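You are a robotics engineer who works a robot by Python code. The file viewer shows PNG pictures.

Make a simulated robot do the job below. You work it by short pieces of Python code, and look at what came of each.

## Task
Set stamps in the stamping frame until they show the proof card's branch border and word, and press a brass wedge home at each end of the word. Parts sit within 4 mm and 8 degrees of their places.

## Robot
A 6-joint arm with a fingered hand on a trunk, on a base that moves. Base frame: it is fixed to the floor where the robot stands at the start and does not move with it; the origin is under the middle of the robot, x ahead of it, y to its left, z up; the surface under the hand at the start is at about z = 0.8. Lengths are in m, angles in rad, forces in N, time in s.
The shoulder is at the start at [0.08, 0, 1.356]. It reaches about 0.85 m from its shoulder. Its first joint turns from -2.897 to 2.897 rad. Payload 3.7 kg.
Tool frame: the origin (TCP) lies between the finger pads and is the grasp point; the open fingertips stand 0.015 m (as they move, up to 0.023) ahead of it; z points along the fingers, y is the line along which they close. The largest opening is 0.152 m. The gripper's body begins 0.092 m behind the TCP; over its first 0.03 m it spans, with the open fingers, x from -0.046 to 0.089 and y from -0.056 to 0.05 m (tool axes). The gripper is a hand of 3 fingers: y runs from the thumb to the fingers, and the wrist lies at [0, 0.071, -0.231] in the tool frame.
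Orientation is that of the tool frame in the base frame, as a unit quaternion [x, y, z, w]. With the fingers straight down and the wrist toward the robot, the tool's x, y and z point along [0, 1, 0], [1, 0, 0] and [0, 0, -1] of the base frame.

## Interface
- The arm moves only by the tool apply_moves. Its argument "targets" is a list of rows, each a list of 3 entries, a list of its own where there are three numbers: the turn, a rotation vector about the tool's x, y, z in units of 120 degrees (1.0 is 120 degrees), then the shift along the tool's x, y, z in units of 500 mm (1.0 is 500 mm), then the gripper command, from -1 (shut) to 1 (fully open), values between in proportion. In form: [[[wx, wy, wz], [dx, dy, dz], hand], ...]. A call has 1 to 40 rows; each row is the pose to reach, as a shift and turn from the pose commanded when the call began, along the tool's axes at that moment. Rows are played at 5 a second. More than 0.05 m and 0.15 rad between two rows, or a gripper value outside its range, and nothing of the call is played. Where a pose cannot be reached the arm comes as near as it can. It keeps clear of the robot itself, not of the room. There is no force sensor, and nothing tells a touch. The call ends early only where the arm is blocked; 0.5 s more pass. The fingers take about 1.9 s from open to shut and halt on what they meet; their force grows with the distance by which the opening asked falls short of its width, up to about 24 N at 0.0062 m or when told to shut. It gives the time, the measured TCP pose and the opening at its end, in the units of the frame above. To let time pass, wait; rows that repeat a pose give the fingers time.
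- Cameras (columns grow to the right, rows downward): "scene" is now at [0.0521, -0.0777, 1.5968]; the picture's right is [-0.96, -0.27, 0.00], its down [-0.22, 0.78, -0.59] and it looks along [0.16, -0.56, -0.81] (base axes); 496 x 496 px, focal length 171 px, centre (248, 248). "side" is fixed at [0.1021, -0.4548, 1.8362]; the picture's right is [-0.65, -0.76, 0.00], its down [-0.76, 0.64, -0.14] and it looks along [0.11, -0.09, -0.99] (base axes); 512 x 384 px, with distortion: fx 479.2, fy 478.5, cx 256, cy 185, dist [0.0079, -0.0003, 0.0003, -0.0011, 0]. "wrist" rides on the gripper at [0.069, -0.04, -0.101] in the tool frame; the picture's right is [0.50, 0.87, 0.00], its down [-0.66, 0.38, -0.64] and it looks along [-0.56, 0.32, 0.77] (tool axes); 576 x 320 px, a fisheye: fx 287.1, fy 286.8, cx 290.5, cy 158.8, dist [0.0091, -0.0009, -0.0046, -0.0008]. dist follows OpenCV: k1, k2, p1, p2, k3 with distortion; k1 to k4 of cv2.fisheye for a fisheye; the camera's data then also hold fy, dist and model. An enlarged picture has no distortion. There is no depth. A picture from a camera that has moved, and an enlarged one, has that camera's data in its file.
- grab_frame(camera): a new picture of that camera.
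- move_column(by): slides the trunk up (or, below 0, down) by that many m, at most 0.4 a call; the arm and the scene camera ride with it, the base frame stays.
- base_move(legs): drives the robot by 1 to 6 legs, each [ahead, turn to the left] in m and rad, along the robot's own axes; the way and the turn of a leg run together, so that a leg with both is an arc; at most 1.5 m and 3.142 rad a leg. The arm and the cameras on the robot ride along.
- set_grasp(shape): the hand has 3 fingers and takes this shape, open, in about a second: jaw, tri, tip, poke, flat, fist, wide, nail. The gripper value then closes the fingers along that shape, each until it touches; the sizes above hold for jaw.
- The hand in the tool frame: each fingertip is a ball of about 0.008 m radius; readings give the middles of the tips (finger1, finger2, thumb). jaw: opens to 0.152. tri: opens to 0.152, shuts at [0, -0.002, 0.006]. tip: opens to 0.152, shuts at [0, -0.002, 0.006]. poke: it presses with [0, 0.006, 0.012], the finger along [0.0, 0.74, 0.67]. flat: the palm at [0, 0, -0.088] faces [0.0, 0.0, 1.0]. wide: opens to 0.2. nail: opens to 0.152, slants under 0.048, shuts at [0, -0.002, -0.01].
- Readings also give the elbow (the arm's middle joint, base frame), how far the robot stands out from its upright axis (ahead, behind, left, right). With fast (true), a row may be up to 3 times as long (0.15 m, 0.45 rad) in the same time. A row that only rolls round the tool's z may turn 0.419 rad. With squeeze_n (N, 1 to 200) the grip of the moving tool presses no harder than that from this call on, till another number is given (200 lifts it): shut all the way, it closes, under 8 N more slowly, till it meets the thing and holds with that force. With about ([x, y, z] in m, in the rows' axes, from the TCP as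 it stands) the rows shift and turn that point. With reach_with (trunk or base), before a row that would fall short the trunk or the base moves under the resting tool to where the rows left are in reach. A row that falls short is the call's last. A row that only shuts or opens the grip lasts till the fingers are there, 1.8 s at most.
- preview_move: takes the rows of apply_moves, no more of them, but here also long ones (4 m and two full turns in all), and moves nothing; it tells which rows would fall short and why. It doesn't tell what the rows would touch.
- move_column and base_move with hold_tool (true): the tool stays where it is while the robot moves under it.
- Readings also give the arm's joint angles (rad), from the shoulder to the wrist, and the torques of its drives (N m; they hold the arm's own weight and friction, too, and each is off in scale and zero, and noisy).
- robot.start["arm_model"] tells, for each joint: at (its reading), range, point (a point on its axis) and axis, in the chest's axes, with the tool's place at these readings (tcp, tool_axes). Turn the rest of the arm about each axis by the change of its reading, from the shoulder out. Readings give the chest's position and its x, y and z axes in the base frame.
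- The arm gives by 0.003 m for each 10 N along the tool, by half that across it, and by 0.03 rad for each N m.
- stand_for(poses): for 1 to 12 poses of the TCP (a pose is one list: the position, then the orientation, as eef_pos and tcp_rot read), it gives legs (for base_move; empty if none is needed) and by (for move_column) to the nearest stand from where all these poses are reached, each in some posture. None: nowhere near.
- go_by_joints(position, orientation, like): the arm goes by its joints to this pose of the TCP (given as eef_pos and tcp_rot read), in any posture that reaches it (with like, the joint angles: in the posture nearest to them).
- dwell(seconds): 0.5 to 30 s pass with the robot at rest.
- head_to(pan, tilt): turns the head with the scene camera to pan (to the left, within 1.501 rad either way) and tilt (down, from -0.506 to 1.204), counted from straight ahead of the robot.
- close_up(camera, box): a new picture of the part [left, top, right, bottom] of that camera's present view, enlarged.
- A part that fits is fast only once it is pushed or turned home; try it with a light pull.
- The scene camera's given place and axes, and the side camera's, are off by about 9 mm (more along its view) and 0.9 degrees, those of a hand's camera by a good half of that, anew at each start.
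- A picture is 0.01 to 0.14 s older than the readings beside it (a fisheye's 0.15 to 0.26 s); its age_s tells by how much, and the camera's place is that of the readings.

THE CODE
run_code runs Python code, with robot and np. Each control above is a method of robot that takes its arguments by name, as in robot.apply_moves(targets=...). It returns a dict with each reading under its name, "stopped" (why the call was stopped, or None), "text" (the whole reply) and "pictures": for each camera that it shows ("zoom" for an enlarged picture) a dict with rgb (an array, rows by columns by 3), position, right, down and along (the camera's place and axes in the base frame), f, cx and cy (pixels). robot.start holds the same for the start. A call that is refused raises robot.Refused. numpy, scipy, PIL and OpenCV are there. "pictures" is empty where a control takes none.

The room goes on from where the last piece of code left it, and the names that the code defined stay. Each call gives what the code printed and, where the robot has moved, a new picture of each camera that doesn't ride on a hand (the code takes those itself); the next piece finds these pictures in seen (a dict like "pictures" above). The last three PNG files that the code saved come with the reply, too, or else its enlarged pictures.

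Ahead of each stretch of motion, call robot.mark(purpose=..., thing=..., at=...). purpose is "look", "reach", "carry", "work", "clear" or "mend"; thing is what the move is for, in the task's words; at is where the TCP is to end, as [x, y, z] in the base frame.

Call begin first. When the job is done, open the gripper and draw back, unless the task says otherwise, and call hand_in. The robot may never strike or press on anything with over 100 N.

Request:
begin()

```text
The code runs in /workdir/runs/start0.
clock: 0.0
eef_pos: [0.5076, -0.3192, 1.0065]
tcp_rot: [0.707, 0.708, -0.001, 0.0]
grip_width: 0.152
shape: jaw
fingertips: [[0.0725, 0.0421, 0.006], [-0.0726, 0.0416, 0.0065], [-0.0001, -0.0836, 0.0058]]
joint angles: [0.569, 1.354, 0.0, 0.04, -0.387, -1.983, -0.618]
joint torques: [-0.38, 16.19, 0.12, 4.04, -0.36, -0.69, 0.03]
elbow: [0.3687, -0.184, 1.317]
trunk travel left (down, up): [-0.717, 0.123]
robot x, y, heading: [0.0022, 0.0014, -0.005]
stands out: [0.641, 0.268, 0.304, 0.404]
chest position: [0.0005, -0.0004, 1.3566]
chest axes: [[1.0, 0.0, 0.0], [0.0, 1.0, 0.0001], [0.0, -0.0001, 1.0]]
head pan, tilt: [-1.293, 0.944]
at 0 s; pictures: scene, side
```

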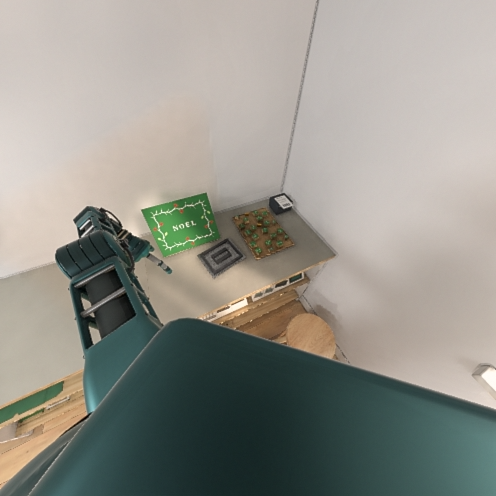

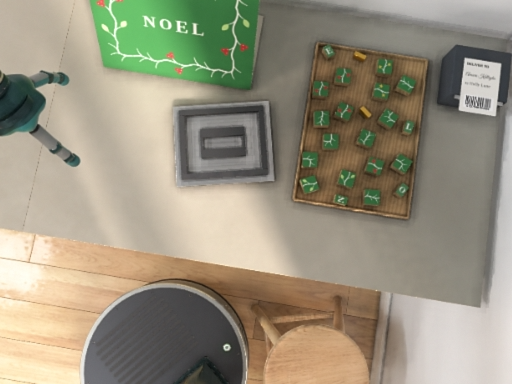

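```python
print(robot.start.keys())
print({k:v for k,v in robot.start.items() if k not in('pictures','text')})
from PIL import Image
def save(p,n): Image.fromarray(p['rgb']).save(n)
for k,p in robot.start['pictures'].items(): print(k,{a:b for a,b in p.items() if a!='rgb'})
a=robot.close_up(camera='side',box=[285,30,445,230]); print(a['text']); 
z1=a['pictures']['zoom']; save(z1,'tray.png'); print(z1['rgb'].shape,{a:b for a,b in z1.items() if a!='rgb'})
a=robot.close_up(camera='side',box=[160,85,290,200]); z2=a['pictures']['zoom']; save(z2,'frame.png')
a=robot.close_up(camera='scene',box=[135,180,230,270]); z3=a['pictures']['zoom']; save(z3,'card.png')
```

```text
dict_keys(['stopped', 'text', 'clock', 'eef_pos', 'tcp_rot', 'grip_width', 'shape', 'fingertips', 'joint angles', 'joint torques', 'elbow', 'trunk travel left (down, up)', 'robot x, y, heading', 'stands out', 'chest position', 'chest axes', 'head pan, tilt', 'pictures', 'arm_model'])
{'stopped': None, 'clock': 0.0, 'eef_pos': [0.5076, -0.3192, 1.0065], 'tcp_rot': [0.707, 0.708, -0.001, 0.0], 'grip_width': 0.152, 'shape': 'jaw', 'fingertips': [[0.0725, 0.0421, 0.006], [-0.0726, 0.0416, 0.0065], [-0.0001, -0.0836, 0.0058]], 'joint angles': [0.569, 1.354, 0.0, 0.04, -0.387, -1.983, -0.618], 'joint torques': [-0.38, 16.19, 0.12, 4.04, -0.36, -0.69, 0.03], 'elbow': [0.3687, -0.184, 1.317], 'trunk travel left (down, up)': [-0.717, 0.123], 'robot x, y, heading': [0.0022, 0.0014, -0.005], 'stands out': [0.641, 0.268, 0.304, 0.404], 'chest position': [0.0005, -0.0004, 1.3566], 'chest axes': [[1.0, 0.0, 0.0], [0.0, 1.0, 0.0001], [0.0, -0.0001, 1.0]], 'head pan, tilt': [-1.293, 0.944], 'arm_model': {'at': [0.56933, 1.35455, 0.0, 0.03997, -0.38746, -1.98217, -0.61732], 'range': [[-2.86234, 2.86234], [-1.15192, 2.16421], [0.0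, 0.0], [0.03491, 2.56563], [-2.86234, 2.86234], [-2.00713, 0.95993], [-3.00197, 3.00197]], 'point': [[0.0799, 0.0002, 0.0983], [0.0799, 0.0002, 0.0001], [0.1642, -0.0537, -0.0219], [0.3671, -0.1836, -0.0389], [0.4313, -0.2247, -0.0881], [0.5789, -0.3191, -0.1193], [0.5338, -0.3191, -0.1729]], 'axis': [[0.0, -0.0001, -1.0], [-0.539, -0.8423, 0.0001], [0.0, 0.0, 0.0], [-0.539, -0.8423, 0.0001], [0.8292, -0.5307, -0.1753], [-0.4432, -0.8155, 0.3721], [-0.6437, 0.0006, -0.7653]], 'slides': [False, False, False, False, False, False, False], 'tcp': [0.5079, -0.319, -0.3498], 'tool_axes': [[0.0002, 1.0, 0.0006], [1.0, -0.0002, -0.0011], [-0.0011, 0.0006, -1.0]]}}
scene {'position': array([ 0.0521, -0.0777,  1.5968]), 'right': array([-0.962 , -0.2732,  0.    ]), 'down': array([-0.2213,  0.7791, -0.5866]), 'along': array([ 0.1602, -0.5642, -0.8099]), 'f': 170.8, 'cx': 248.0, 'cy': 248.0, 'age_s': 0.027}
wrist {'position': array([ 0.4679, -0.2503,  1.1071]), 'right': array([ 0.866 ,  0.5   , -0.0018]), 'down': array([ 0.3843, -0.6633,  0.6421]), 'along': array([ 0.3199, -0.5569, -0.7666]), 'f': 287.1, 'cx': 290.5, 'cy': 158.8, 'fy': 286.8, 'dist': array([ 0.0091, -0.0009, -0.0046, -0.0008]), 'model': 'fisheye', 'age_s': 0.248}
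side {'position': array([ 0.1021, -0.4548,  1.8362]), 'right': array([-0.6455, -0.7638,  0.    ]), 'down': array([-0.7561,  0.639 , -0.1414]), 'along': array([ 0.108 , -0.0913, -0.9899]), 'f': 479.2, 'cx': 256.0, 'cy': 185.0, 'fy': 478.5, 'dist': array([ 0.0079, -0.0003,  0.0003, -0.0011,  0.    ]), 'model': 'radial', 'age_s': 0.052}
1.92 times; it has an f, cx and cy of its own
(384, 512, 3) {'position': array([ 0.1021, -0.4548,  1.8362]), 'right': array([-0.6455, -0.7638,  0.    ]), 'down': array([-0.7561,  0.639 , -0.1414]), 'along': array([ 0.108 , -0.0913, -0.9899]), 'f': 919.2, 'cx': 46.8, 'cy': 297.5, 'age_s': 0.052}
at 0 s; pictures: tray.png, frame.png, card.png
```

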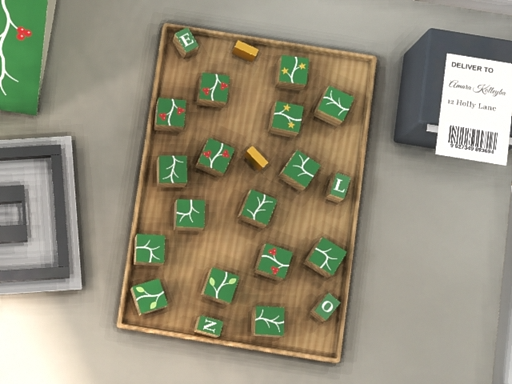

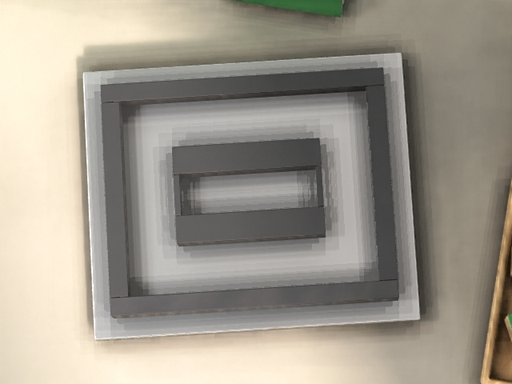

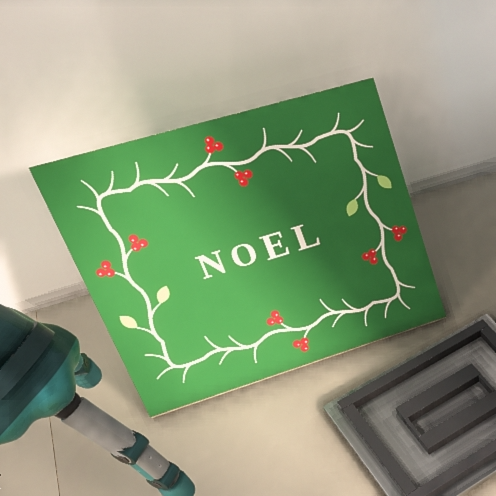

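```python
Z={}
def cu(cam,box,name):
    a=robot.close_up(camera=cam,box=box); p=a['pictures']['zoom']; Z[name]=p; save(p,name+'.png'); print(name,a['text'],p['f'],p['cx'],p['cy'],p['rgb'].shape); return p
cu('side',[300,35,385,99],'t1'); cu('side',[355,45,440,109],'t2'); cu('side',[295,90,380,154],'t3');
```

```text
t1 6.00 times; it has an f, cx and cy of its own 2873.7 -263.1 900.4 (384, 512, 3)
t2 6.00 times; it has an f, cx and cy of its own 2873.7 -592.8 840.4 (384, 512, 3)
t3 5.99 times; it has an f, cx and cy of its own 2869.9 -232.5 569.7 (384, 512, 3)
at 0 s; pictures: t1.png, t2.png, t3.png
```

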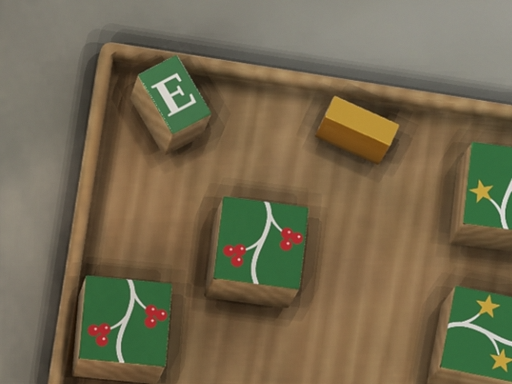

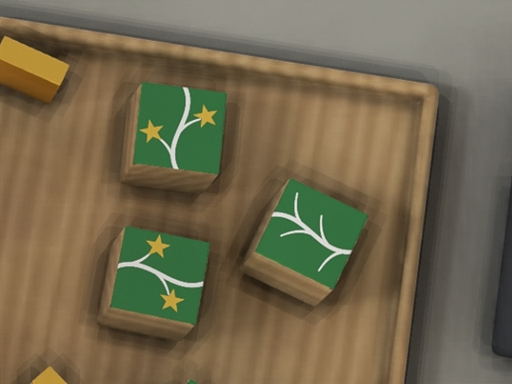

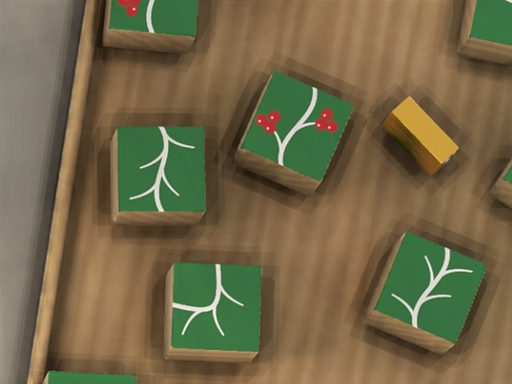

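```python
cu('side',[345,95,430,159],'t4'); cu('side',[285,145,370,209],'t5'); cu('side',[340,150,425,214],'t6');
```

```text
t4 5.99 times; it has an f, cx and cy of its own 2869.9 -531.9 539.7 (384, 512, 3)
t5 5.99 times; it has an f, cx and cy of its own 2869.9 -172.6 240.1 (384, 512, 3)
t6 5.99 times; it has an f, cx and cy of its own 2869.9 -501.9 210.1 (384, 512, 3)
at 0 s; pictures: t4.png, t5.png, t6.png
```

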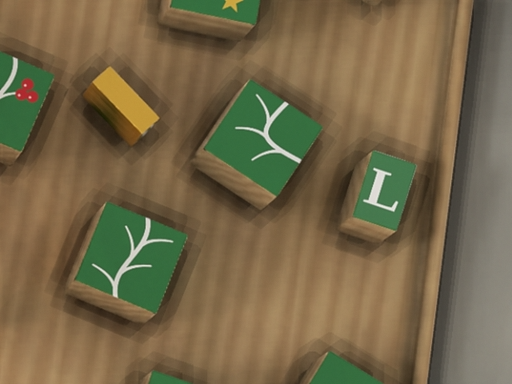

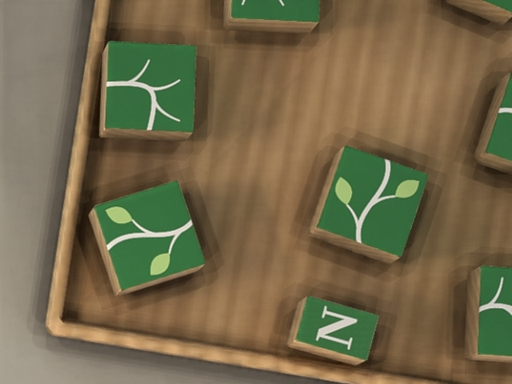

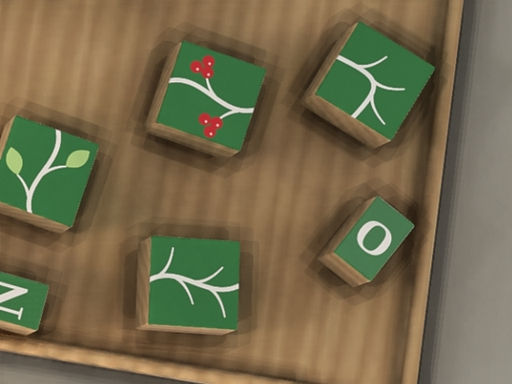

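```python
cu('side',[182,112,267,176],'f1'); cu('scene',[192,228,252,288],'f2'); cu('side',[90,0,270,100],'c2');
```

```text
f1 5.99 times; it has an f, cx and cy of its own 2869.9 444.4 437.8 (384, 512, 3)
f2 8.27 times; it has an f, cx and cy of its own 1412.1 462.9 165.3 (496, 496, 3)
c2 2.85 times; it has an f, cx and cy of its own 1365.5 471.7 570.1 (384, 512, 3)
at 0 s; pictures: f1.png, f2.png, c2.png
```

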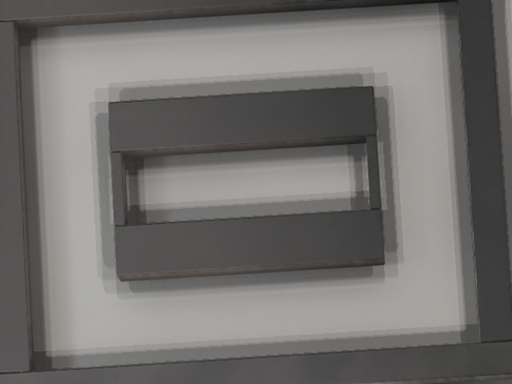

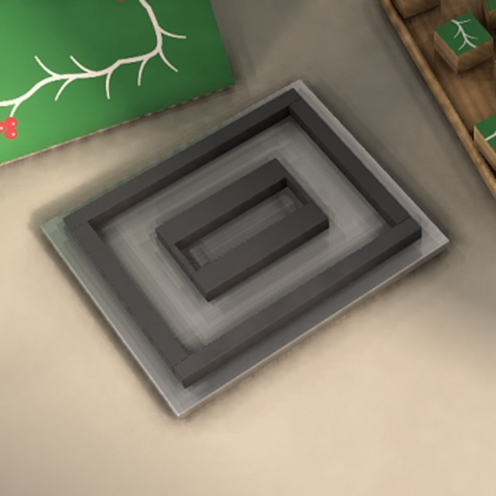

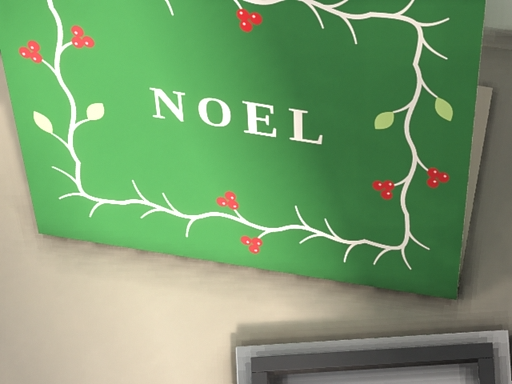

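```python
a=robot.grab_frame(camera='wrist'); w0=a['pictures']['wrist']; Image.fromarray(w0['rgb']).resize((1152,640),Image.LANCZOS).save('w0.png')
cu('side',[0,50,170,178],'h1'); cu('scene',[50,190,190,330],'h2');
```

```text
h1 3.00 times; it has an f, cx and cy of its own 1436.8 766.9 404.9 (384, 512, 3)
h2 3.54 times; it has an f, cx and cy of its own 605.2 701.5 205.5 (496, 496, 3)
at 0 s; pictures: w0.png, h1.png, h2.png
```

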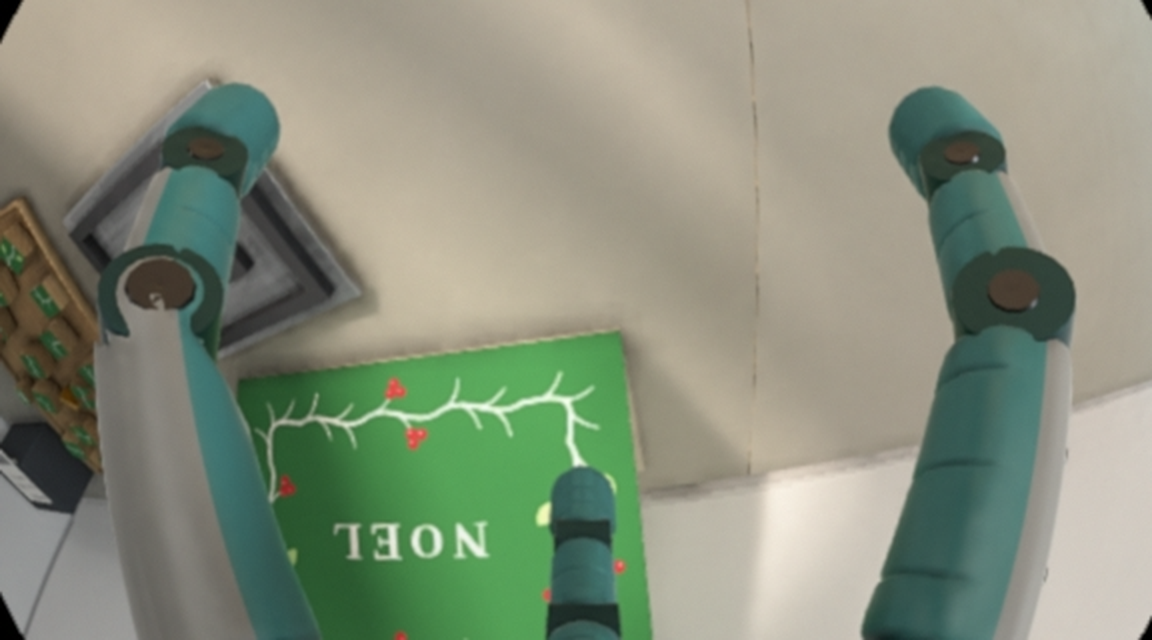

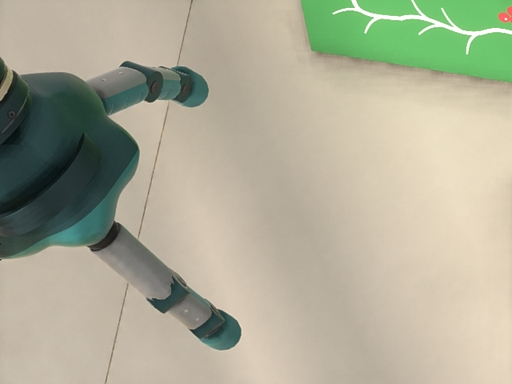

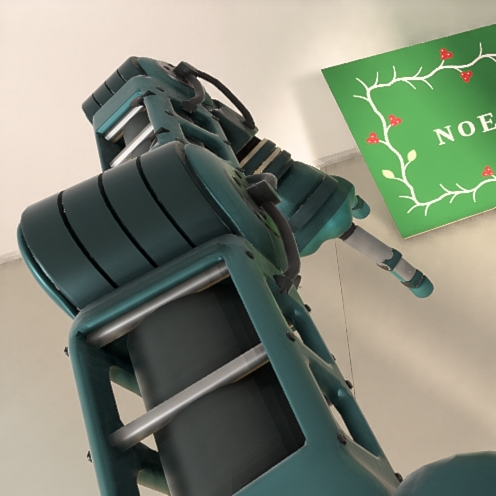

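```python
import cv2
from scipy.spatial.transform import Rotation as Rot
from scipy.optimize import least_squares
def Rc(p): 
    M=np.array([p['right'],p['down'],p['along']],float).T
    U,_,V=np.linalg.svd(M); return U@V
def ray(p,u,v):
    d=Rc(p)@np.array([(u-p['cx'])/p['f'],(v-p['cy'])/p['f'],1.]); return d/np.linalg.norm(d)
def onz(p,u,v,z):
    d=ray(p,u,v); o=np.array(p['position']); return o+d*(z-o[2])/d[2]
def proj(p,X):
    q=(np.asarray(X)-np.array(p['position']))@Rc(p); return np.stack([p['cx']+p['f']*q[...,0]/q[...,2],p['cy']+p['f']*q[...,1]/q[...,2]],-1)
def tri(obs):
    A=np.zeros((3,3));b=np.zeros(3)
    for p,u,v in obs:
        d=ray(p,u,v);M=np.eye(3)-np.outer(d,d);A+=M;b+=M@np.array(p['position'])
    X=np.linalg.solve(A,b); return X,[np.round(proj(p,X)-[u,v],1) for p,u,v in obs]
# mosaic on a virtual pinhole picture
def mosaic(cam,box,mag,tw,th):
    base=robot.start['pictures'][cam]
    l,t,r,b=box; W=int((r-l)*mag);H=int((b-t)*mag)
    P=dict(position=base['position'],right=base['right'],down=base['down'],along=base['along'],f=base['f']*mag,cx=(base['cx']-l)*mag,cy=(base['cy']-t)*mag)
    acc=np.zeros((H,W,3));wt=np.zeros((H,W))
    uu,vv=np.meshgrid(np.arange(W),np.arange(H))
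    xs=np.linspace(l,r-tw,max(1,int(np.ceil((r-l-tw)/(tw*0.8)))+1)); ys=np.linspace(t,b-th,max(1,int(np.ceil((b-t-th)/(th*0.8)))+1))
    for x in xs:
        for y in ys:
            z=robot.close_up(camera=cam,box=[int(x),int(y),int(x)+tw,int(y)+th])['pictures']['zoom']
            mx=((uu+.5-P['cx'])/P['f']*z['f']+z['cx']-.5).astype('f4');my=((vv+.5-P['cy'])/P['f']*z['f']+z['cy']-.5).astype('f4')
            im=cv2.remap(z['rgb'],mx,my,cv2.INTER_CUBIC)
            h,w=z['rgb'].shape[:2]
            k=np.clip(np.minimum(np.minimum(mx,w-1-mx),np.minimum(my,h-1-my)),0,40)
            acc+=im*k[...,None];wt+=k
    P['rgb']=(acc/np.maximum(wt,1e-6)[...,None]).astype('u1'); return P
MT=mosaic('side',[285,32,437,226],6,85,64); save(MT,'MT.png')
MF=mosaic('side',[164,92,284,196],6,85,64); save(MF,'MF.png')
MS=mosaic('scene',[188,192,308,288],10,60,60); save(MS,'MS.png')
```

```text
at 0 s; pictures: MT.png, MF.png, MS.png
```

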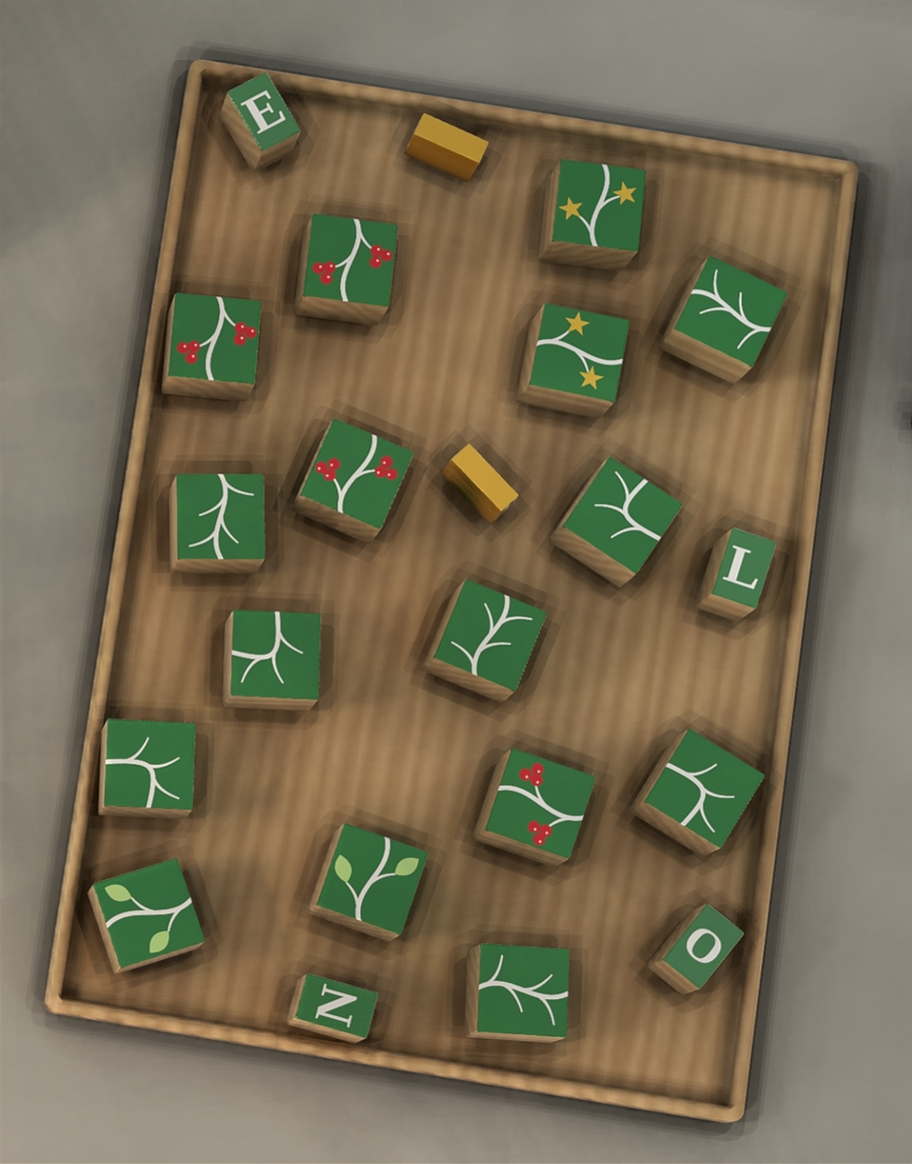

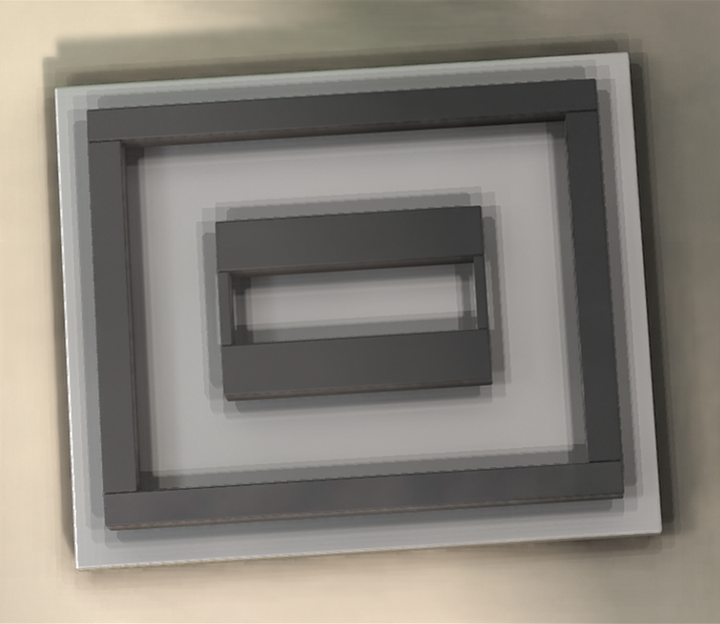

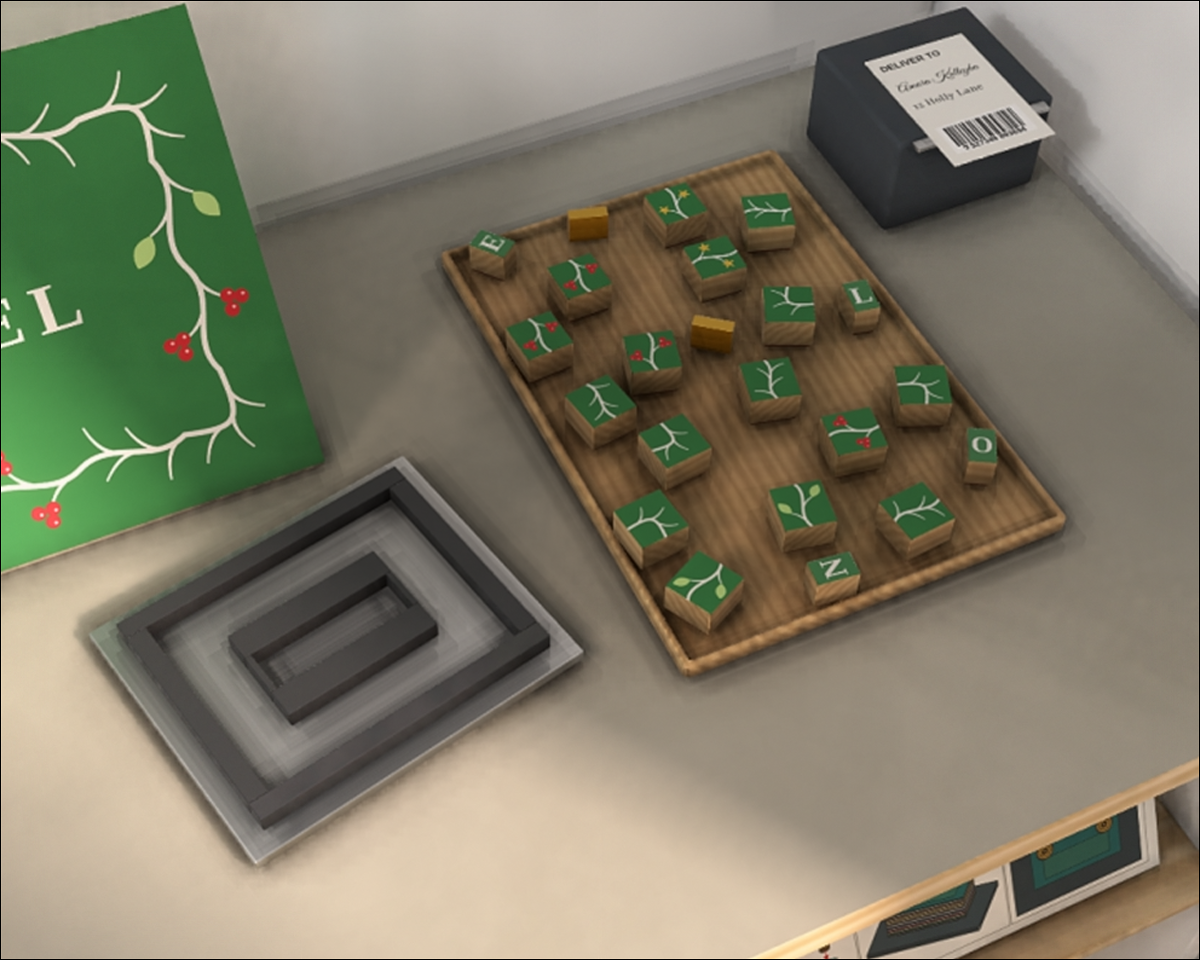

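```python
np.set_printoptions(precision=4,suppress=True,linewidth=170)
pairs={'plTL':((MF,56,89),(MS,90,636)),'plTR':((MF,628,53),(MS,402,458)),'plBR':((MF,661,531),(MS,582,651)),'plBL':((MF,77,568),(MS,257,861)),
'wTL':((MF,88,110),(MS,118,626)),'wTR':((MF,596,79),(MS,393,470)),'wBR':((MF,623,492),(MS,549,635)),'wBL':((MF,106,524),(MS,260,816)),
'iTL':((MF,216,222),(MS,229,639)),'iTR':((MF,481,206),(MS,374,551)),'iBR':((MF,491,378),(MS,437,622)),'iBL':((MF,225,395),(MS,290,711)),
'trTL':((MT,197,66),(MS,446,256)),'trTR':((MT,852,166),(MS,775,154)),'trBR':((MT,738,1114),(MS,1060,518)),'trBL':((MT,53,1003),(MS,688,667)),
'leafA':((MT,89,890),(MS,665,590)),'leafB':((MT,177,859),(MS,701,550)),'leafC':((MT,205,937),(MS,743,575)),'leafD':((MT,119,969),(MS,708,614)),
'L':((MT,742,567),(MS,860,295)),'O':((MT,704,946),(MS,982,444)),'E':((MT,264,112),(MS,492,243))}
X={}
for k,v in pairs.items():
    X[k],e=tri(v); print(k,X[k],e)
d=lambda a,b:np.linalg.norm(X[a]-X[b])
print(d('plTL','plTR'),d('plTR','plBR'),d('wTL','wTR'),d('wTR','wBR'),d('iTL','iTR'),d('iTR','iBR'),d('leafA','leafB'),d('leafB','leafC'))
s=robot.start; R0=Rot.from_quat(s['tcp_rot']).as_matrix()
for t in s['fingertips']:
    P=np.array(s['eef_pos'])+R0@t; print(P,proj(Z['h1'],P),proj(Z['h2'],P))
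```

```text
plTL [ 0.4852 -0.5246  0.7636] [array([-6.5, -4.2]), array([5.2, 0.5])]
plTR [ 0.3555 -0.7033  0.7604] [array([-8.5, -6.3]), array([6.5, 0.8])]
plBR [ 0.2041 -0.5904  0.7683] [array([-8.7, -7. ]), array([7.2, 0.8])]
plBL [ 0.3328 -0.4141  0.7726] [array([-6.8, -4.6]), array([5.8, 0.5])]
wTL [ 0.4658 -0.528   0.7774] [array([-6. , -3.9]), array([4.8, 0.5])]
wTR [ 0.3534 -0.6846  0.7713] [array([-9.2, -6.8]), array([7.1, 0.8])]
wBR [ 0.223  -0.5874  0.7815] [array([-8.4, -6.7]), array([7. , 0.7])]
wBL [ 0.336  -0.433   0.7868] [array([-7.8, -5.3]), array([6.6, 0.6])]
iTL [ 0.4008 -0.5375  0.7767] [array([-6.4, -4.3]), array([5.1, 0.6])]
iTR [ 0.3411 -0.6177  0.7789] [array([-7.8, -5.7]), array([6.1, 0.7])]
iBR [ 0.2873 -0.5775  0.7829] [array([-8., -6.]), array([6.5, 0.7])]
iBL [ 0.3451 -0.4974  0.7866] [array([-7.4, -5.1]), array([6.1, 0.6])]
trTL [ 0.3892 -0.886   0.7565] [array([-7.7, -5.9]), array([5.5, 0.7])]
trTR [ 0.1921 -1.0586  0.7514] [array([-8.3, -6.6]), array([5.6, 0.5])]
trBR [-0.051  -0.7646  0.7664] [array([-11.4, -10.5]), array([9.4, 0.7])]
trBL [ 0.1431 -0.5968  0.7677] [array([-7.8, -6.6]), array([6.6, 0.7])]
leafA [ 0.166  -0.6316  0.7879] [array([-8.9, -7.3]), array([7.3, 0.7])]
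leafB [ 0.1532 -0.6638  0.7895] [array([-7.7, -6.5]), array([6.3, 0.6])]
leafC [ 0.125  -0.6523  0.7906] [array([-8.4, -7.2]), array([7. , 0.7])]
leafD [ 0.1372 -0.6202  0.7908] [array([-10.1,  -8.5]), array([8.5, 0.8])]
L [ 0.1014 -0.9005  0.7838] [array([-10.7,  -8.8]), array([7.8, 0.5])]
O [ 0.0052 -0.7906  0.7885] [array([-10.5,  -9.4]), array([8.4, 0.6])]
E [ 0.3529 -0.8838  0.7801] [array([-9.3, -7.1]), array([6.6, 0.8])]
0.2207379201633428 0.18902727286388674 0.192914233929675 0.16292743045569577 0.10004797492770154 0.06728953760921055 0.03470865478598438 0.030439745162552222
[ 0.5496 -0.2466  1.0003] [ 15.8994 258.776 ] [303.851  304.9488]
[ 0.5493 -0.3918  1.    ] [210.8323 108.4081] [380.5824 201.6858]
[ 0.424  -0.3194  1.0008] [240.5214 339.3606] [441.3616 275.9071]
at 0 s; pictures: none, as the robot has not moved
```

```python
SB=robot.start['pictures']['side']; SC=robot.start['pictures']['scene']
for n,(u,v,z) in dict(e0=(0,229,.765),e1=(481,306,.765),e2=(505,120,.765),back0=(270,3,.765),back1=(500,42,.765),cardL=(103,65,.765),cardR=(250,88,.765),leg=(385,295,.0),stoolfoot1=(256,308,0),stoolfoot2=(338,298,0),baseR=(248,365,.25),baseT=(165,281,.25),baseL=(82,365,.25)).items(): print(n,onz(SB,u,v,z))
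print('stool',tri([(SB,316,376),(SC,311,338)]))
print('cardTL',tri([(Z['card'],30,167),]*1+[(SB,80,-40)]))
big=cu('side',[0,200,512,384],'low'); cu('scene',[150,230,400,400],'low2'); cu('scene',[0,150,496,496],'all')
AM=robot.start['arm_model']; Q0=np.array(AM['at']); PT=np.array(AM['point']); AX=np.array(AM['axis']); RNG=np.array(AM['range'])
T0=np.array(AM['tcp']); TA=np.array(AM['tool_axes']).T
U,_,V=np.linalg.svd(TA); TA=U@V
def fk(q,full=False):
    R=np.eye(3);t=np.zeros(3);pts=[];axs=[]
    for i in range(7):
        if i==2: continue
        a=AX[i]/np.linalg.norm(AX[i]); pts.append(R@PT[i]+t); axs.append(R@a)
        Ri=Rot.from_rotvec(a*(q[i]-Q0[i])).as_matrix()
        t=t+R@(PT[i]-Ri@PT[i]); R=R@Ri
    if full: return R@T0+t,R@TA,np.array(pts),np.array(axs)
    return R@T0+t,R@TA
print(fk(np.zeros(7),True))
```

```text
e0 [ 0.5116 -0.0538  0.765 ]
e1 [-0.301  -0.7562  0.765 ]
e2 [-0.0357 -1.0891  0.765 ]
back0 [ 0.5327 -0.8625  0.765 ]
back1 [ 0.1077 -1.2131  0.765 ]
cardL [ 0.6671 -0.4632  0.765 ]
cardR [ 0.402 -0.69   0.765]
leg [-0.3277 -0.7246  0.    ]
stoolfoot1 [-0.0519 -0.3247  0.    ]
stoolfoot2 [-0.2222 -0.5827  0.    ]
baseR [-0.1492 -0.2092  0.25  ]
baseT [ 0.2253 -0.1717  0.25  ]
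baseL [0.1909 0.1931 0.25  ]
stool (array([-0.2883, -0.3589,  0.3601]), [array([0.7, 1. ]), array([-0.6, -0.2])])
Traceback (most recent call last):
  File "code8", line 4, in <module>
    print('cardTL',tri([(Z['card'],30,167),]*1+[(SB,80,-40)]))
                         ~^^^^^^^^
KeyError: 'card'
at 0 s; pictures: none, as the robot has not moved
```

```python
Z['card']=z3
cu('side',[60,230,420,384],'low'); cu('scene',[190,240,370,400],'low2'); cu('scene',[0,150,346,496],'all')
AM=robot.start['arm_model']; Q0=np.array(AM['at']); PT=np.array(AM['point']); AX=np.array(AM['axis']); RNG=np.array(AM['range'])
T0=np.array(AM['tcp']); TA=np.array(AM['tool_axes']).T
U,_,V=np.linalg.svd(TA); TA=U@V
def fk(q,full=False):
    R=np.eye(3);t=np.zeros(3);pts=[];axs=[]
    for i in range(7):
        if i==2: continue
        a=AX[i]/np.linalg.norm(AX[i]); pts.append(R@PT[i]+t); axs.append(R@a)
        Ri=Rot.from_rotvec(a*(q[i]-Q0[i])).as_matrix()
        t=t+R@(PT[i]-Ri@PT[i]); R=R@Ri
    if full: return R@T0+t,R@TA,np.array(pts),np.array(axs)
    return R@T0+t,R@TA
for x in fk(np.zeros(7),True): print(x)
```

```text
low 1.42 times; it has an f, cx and cy of its own 682.6 278.3 98.9 (384, 512, 3)
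low2 2.76 times; it has an f, cx and cy of its own 470.7 159.8 49.6 (496, 496, 3)
all 1.43 times; it has an f, cx and cy of its own 244.9 355.5 140.5 (496, 496, 3)
[ 0.1739  0.0001 -0.825 ]
[[-0.0002  0.766   0.6428]
 [ 1.      0.0002 -0.    ]
 [-0.0002  0.6428 -0.766 ]]
[[ 0.0799  0.0002  0.0983]
 [ 0.0799  0.0002  0.0001]
 [ 0.1149  0.0002 -0.3413]
 [ 0.0799  0.0001 -0.425 ]
 [ 0.0799  0.0002 -0.6029]
 [ 0.0799  0.0001 -0.673 ]]
[[ 0.     -0.0001 -1.    ]
 [ 0.0001 -1.      0.0001]
 [ 0.0001 -1.      0.0001]
 [ 0.     -0.0002 -1.    ]
 [ 0.0001 -1.      0.0001]
 [-0.0001 -0.0001 -1.    ]]
at 0 s; pictures: low.png, low2.png, all.png
```

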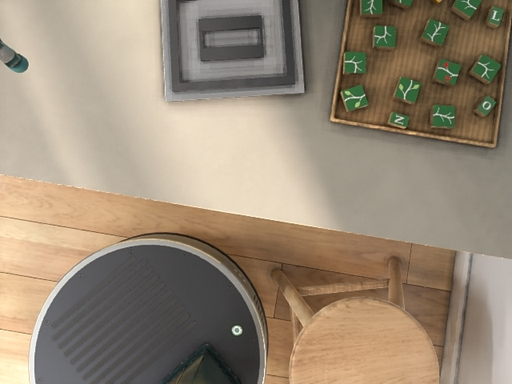

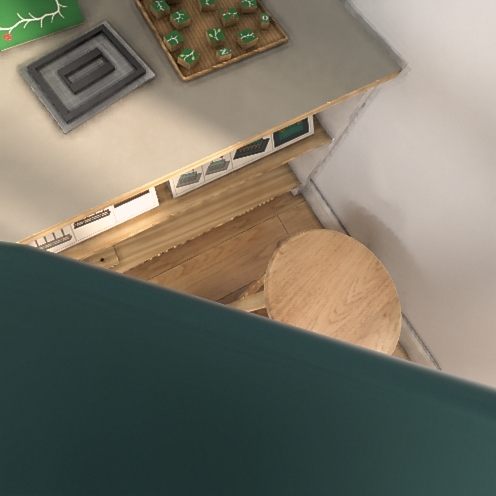

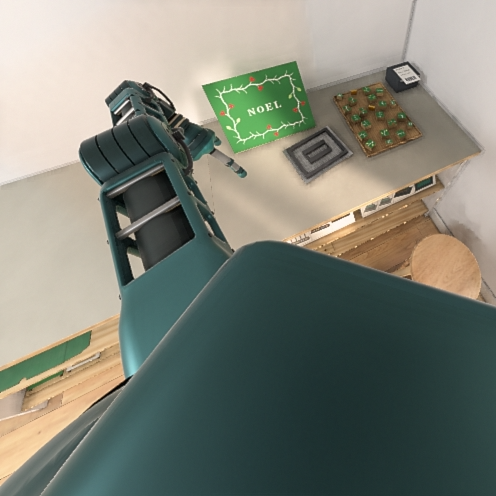

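```python
cu('scene',[190,250,320,350],'u1'); cu('scene',[0,350,110,470],'u2'); cu('side',[70,270,290,384],'u3')
def quat_yaw(a):  # tool z down, tool y at heading a
    y=np.array([np.cos(a),np.sin(a),0]);z=np.array([0,0,-1.]);return Rot.from_matrix(np.array([np.cross(y,z),y,z]).T).as_quat()
for P in [(0.345,-0.558),(0.353,-0.884),(0.19,-0.985),(0.005,-0.79)]:
    for a in [130,40,-50,-140]:
        try:
            r=robot.stand_for(poses=[[P[0],P[1],0.79]+list(map(float,quat_yaw(np.radians(a))))]); print(P,a,r['text'])
        except Exception as e: print(P,a,'ERR',e)
```

```text
u1 3.82 times; it has an f, cx and cy of its own 651.7 221.3 49.6 (496, 496, 3)
u2 4.13 times; it has an f, cx and cy of its own 706.0 1025.1 -421.6 (496, 496, 3)
u3 2.33 times; it has an f, cx and cy of its own 1118.0 432.5 -83.0 (384, 512, 3)
(0.345, -0.558) 130 legs: [[0.15, 0.0], [0.0, -0.262]]
by: -0.3
(0.345, -0.558) 40 legs: [[0.15, 0.0], [0.0, -0.524]]
by: -0.3
(0.345, -0.558) -50 legs: None
by: None
(0.345, -0.558) -140 legs: None
by: None
(0.353, -0.884) 130 legs: None
by: None
(0.353, -0.884) 40 legs: None
by: None
(0.353, -0.884) -50 legs: None
by: None
(0.353, -0.884) -140 legs: None
by: None
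(0.19, -0.985) 130 legs: None
by: None
(0.19, -0.985) 40 legs: None
by: None
(0.19, -0.985) -50 legs: None
by: None
(0.19, -0.985) -140 legs: None
by: None
(0.005, -0.79) 130 legs: None
by: None
(0.005, -0.79) 40 legs: None
by: None
(0.005, -0.79) -50 legs: None
by: None
(0.005, -0.79) -140 legs: None
by: None
at 0 s; pictures: scene, side, u1.png, u2.png, u3.png
```

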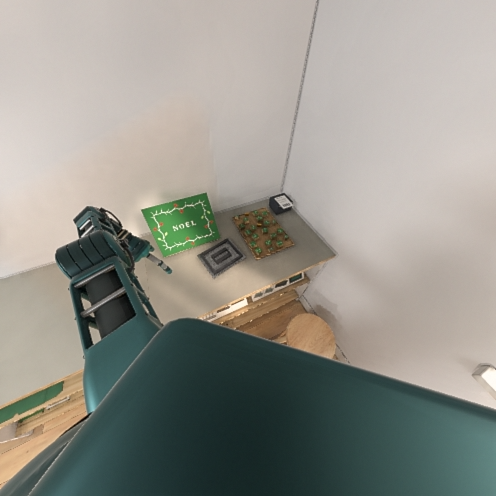

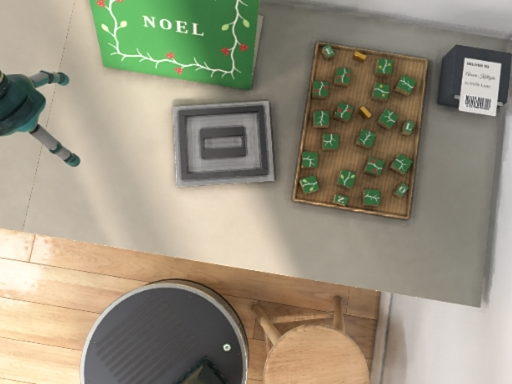

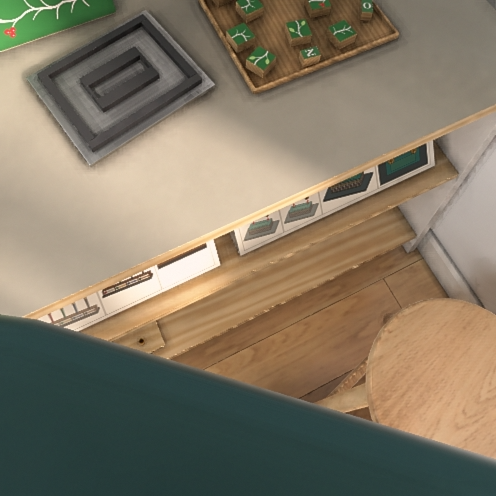

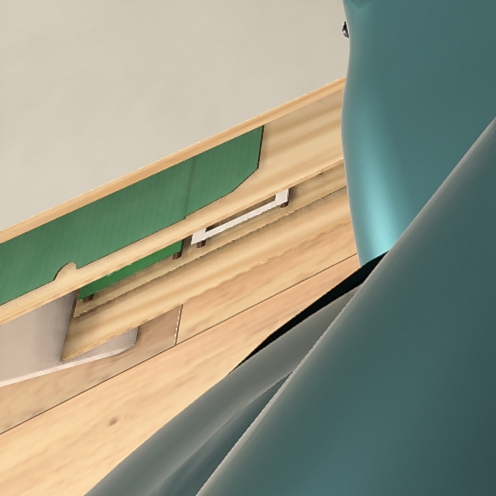

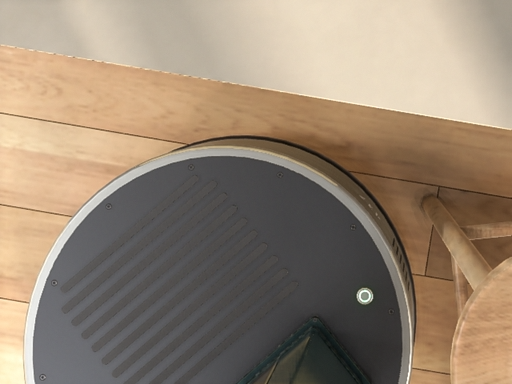

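```python
et=np.array([0.7565,0.654,0]); en=np.array([0.654,-0.7565,0])
tn=lambda P:np.array([P@et,P@en,P[2]])
for z in (0,0.05,0.1,0.15,0.2): print('low shelf',z,tn(onz(Z['u1'],413,238,z)),tn(onz(Z['u1'],175,358,z)),tn(onz(Z['u2'],63,362,z)))
for z in (0.3,0.35,0.4,0.45,0.5): print('up shelf',z,tn(onz(Z['u1'],457,175,z)),tn(onz(Z['u1'],110,343,z)),tn(onz(Z['u2'],0,323,z)))
print('panel foot',tn(onz(Z['u1'],413,253,0)))
print('edge',tn(onz(Z['u1'],496,105,.765)),tn(onz(Z['u1'],30,315,.765)),tn(onz(Z['u2'],0,235,.765)))
cu('scene',[270,255,340,325],'u4'); cu('scene',[0,385,70,455],'u5'); cu('side',[330,270,450,360],'u6')
for z in (0.,0.4,0.45): print(tn(onz(SB,316,376,z)),tn(onz(SC,311,338,z)))
```

```text
low shelf 0 [-0.6888  0.411   0.    ] [-0.043   0.4075  0.    ] [1.4828 0.4126 0.    ]
low shelf 0.05 [-0.6676  0.401   0.05  ] [-0.042   0.3976  0.05  ] [1.436  0.4026 0.05  ]
low shelf 0.1 [-0.6464  0.3911  0.1   ] [-0.041   0.3878  0.1   ] [1.3892 0.3926 0.1   ]
low shelf 0.15 [-0.6252  0.3811  0.15  ] [-0.04    0.3779  0.15  ] [1.3425 0.3826 0.15  ]
low shelf 0.2 [-0.604   0.3712  0.2   ] [-0.039   0.3681  0.2   ] [1.2957 0.3725 0.2   ]
up shelf 0.3 [-0.7278  0.4268  0.3   ] [0.0623 0.4228 0.3   ] [1.2859 0.4294 0.3   ]
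up shelf 0.35 [-0.7002  0.4139  0.35  ] [0.0594 0.4101 0.35  ] [1.2359 0.4165 0.35  ]
up shelf 0.4 [-0.6726  0.401   0.4   ] [0.0566 0.3974 0.4   ] [1.1858 0.4035 0.4   ]
up shelf 0.45 [-0.645   0.3881  0.45  ] [0.0538 0.3847 0.45  ] [1.1358 0.3905 0.45  ]
up shelf 0.5 [-0.6173  0.3753  0.5   ] [0.0509 0.3719 0.5   ] [1.0858 0.3775 0.5   ]
panel foot [-0.6669  0.3795  0.    ]
edge [-0.5926  0.3746  0.765 ] [0.1136 0.3757 0.765 ] [0.8394 0.3765 0.765 ]
u4 7.09 times; it has an f, cx and cy of its own 1210.3 -155.9 -49.6 (496, 496, 3)
u5 7.09 times; it has an f, cx and cy of its own 1210.3 1757.3 -970.7 (496, 496, 3)
u6 4.27 times; it has an f, cx and cy of its own 2044.9 -315.7 -363.0 (384, 512, 3)
[-0.5064  0.0062  0.    ] [-0.5848  0.0771 -0.    ]
[-0.4441  0.0943  0.4   ] [-0.4412  0.0811  0.4   ]
[-0.4363  0.1053  0.45  ] [-0.4232  0.0816  0.45  ]
at 0 s; pictures: u4.png, u5.png, u6.png
```

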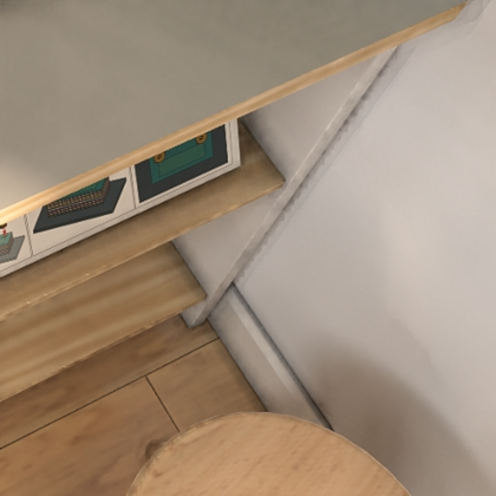

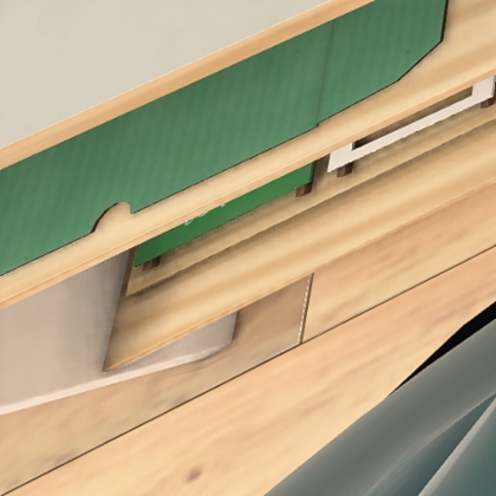

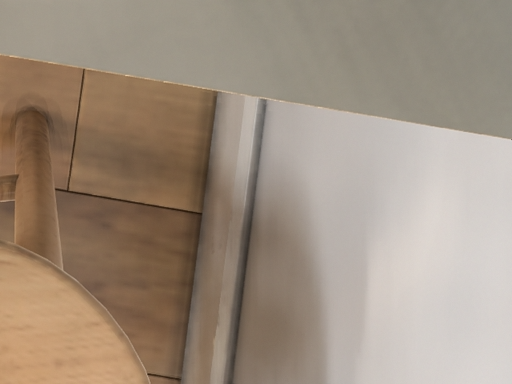

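```python
import time
cu('side',[20,55,105,119],'k1'); cu('side',[25,120,110,184],'k2'); cu('scene',[130,228,190,288],'k3')
for t in s['fingertips']:
    P=np.array(s['eef_pos'])+R0@t; print(P,proj(Z['k1'],P),proj(Z['k2'],P),proj(Z['k3'],P))
```

```text
k1 6.00 times; it has an f, cx and cy of its own 2873.7 1412.4 779.4 (384, 512, 3)
k2 6.00 times; it has an f, cx and cy of its own 2873.7 1383.2 389.9 (384, 512, 3)
k3 8.27 times; it has an f, cx and cy of its own 1412.1 975.5 165.3 (496, 496, 3)
[ 0.5496 -0.2466  1.0003] [-89.6535 487.1417] [-118.8535   97.6417] [ 47.6743 397.3417]
[ 0.5493 -0.3918  1.    ] [300.2259 186.3956] [ 271.0259 -203.1044] [226.7099 156.4005]
[ 0.424  -0.3194  1.0008] [359.6062 648.3166] [330.4062 258.8166] [368.5248 329.5794]
at 0 s; pictures: k1.png, k2.png, k3.png
```

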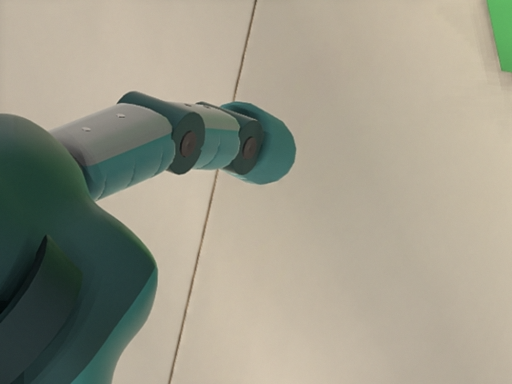

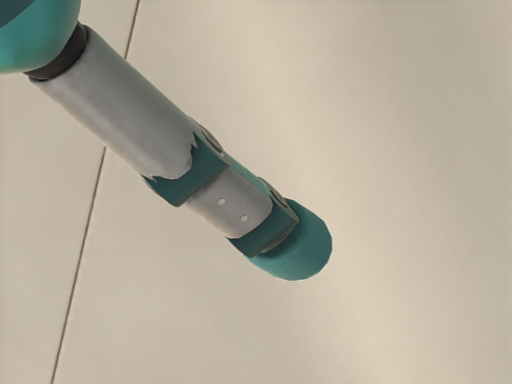

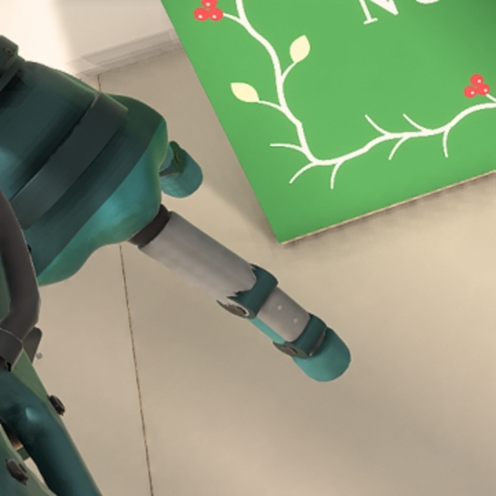

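```python
cu('wrist',[60,25,204,105],'k4'); cu('wrist',[400,25,544,105],'k5'); cu('wrist',[220,210,364,290],'k6')
for k in ('k4','k5','k6'):
    print({a:b for a,b in Z[k].items() if a!='rgb'})
    for t in s['fingertips']:
        P=np.array(s['eef_pos'])+R0@t; print(P,proj(Z[k],P))
```

```text
k4 2.41 times; it has an f, cx and cy of its own 691.4 793.3 585.9 (576, 576, 3)
k5 2.09 times; it has an f, cx and cy of its own 600.5 -243.7 564.2 (576, 576, 3)
k6 3.64 times; it has an f, cx and cy of its own 1045.4 281.4 -69.4 (576, 576, 3)
{'position': array([ 0.4679, -0.2503,  1.1071]), 'right': array([ 0.866 ,  0.5   , -0.0018]), 'down': array([ 0.3843, -0.6633,  0.6421]), 'along': array([ 0.3199, -0.5569, -0.7666]), 'f': 691.4, 'cx': 793.3, 'cy': 585.9, 'age_s': 0.248}
[ 0.5496 -0.2466  1.0003] [1268.1877  327.541 ]
[ 0.5493 -0.3918  1.    ] [793.1437 794.4152]
[ 0.424  -0.3194  1.0008] [320.7255 329.5459]
{'position': array([ 0.4679, -0.2503,  1.1071]), 'right': array([ 0.866 ,  0.5   , -0.0018]), 'down': array([ 0.3843, -0.6633,  0.6421]), 'along': array([ 0.3199, -0.5569, -0.7666]), 'f': 600.5, 'cx': -243.7, 'cy': 564.2, 'age_s': 0.248}
[ 0.5496 -0.2466  1.0003] [168.7531 339.8081]
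[ 0.5493 -0.3918  1.    ] [-243.8358  745.3012]
[ 0.424  -0.3194  1.0008] [-654.144   341.5494]
{'position': array([ 0.4679, -0.2503,  1.1071]), 'right': array([ 0.866 ,  0.5   , -0.0018]), 'down': array([ 0.3843, -0.6633,  0.6421]), 'along': array([ 0.3199, -0.5569, -0.7666]), 'f': 1045.4, 'cx': 281.4, 'cy': -69.4, 'age_s': 0.248}
[ 0.5496 -0.2466  1.0003] [ 999.4324 -460.04  ]
[ 0.5493 -0.3918  1.    ] [281.1636 245.8759]
[ 0.424  -0.3194  1.0008] [-433.1348 -457.0086]
at 0 s; pictures: k4.png, k5.png, k6.png
```

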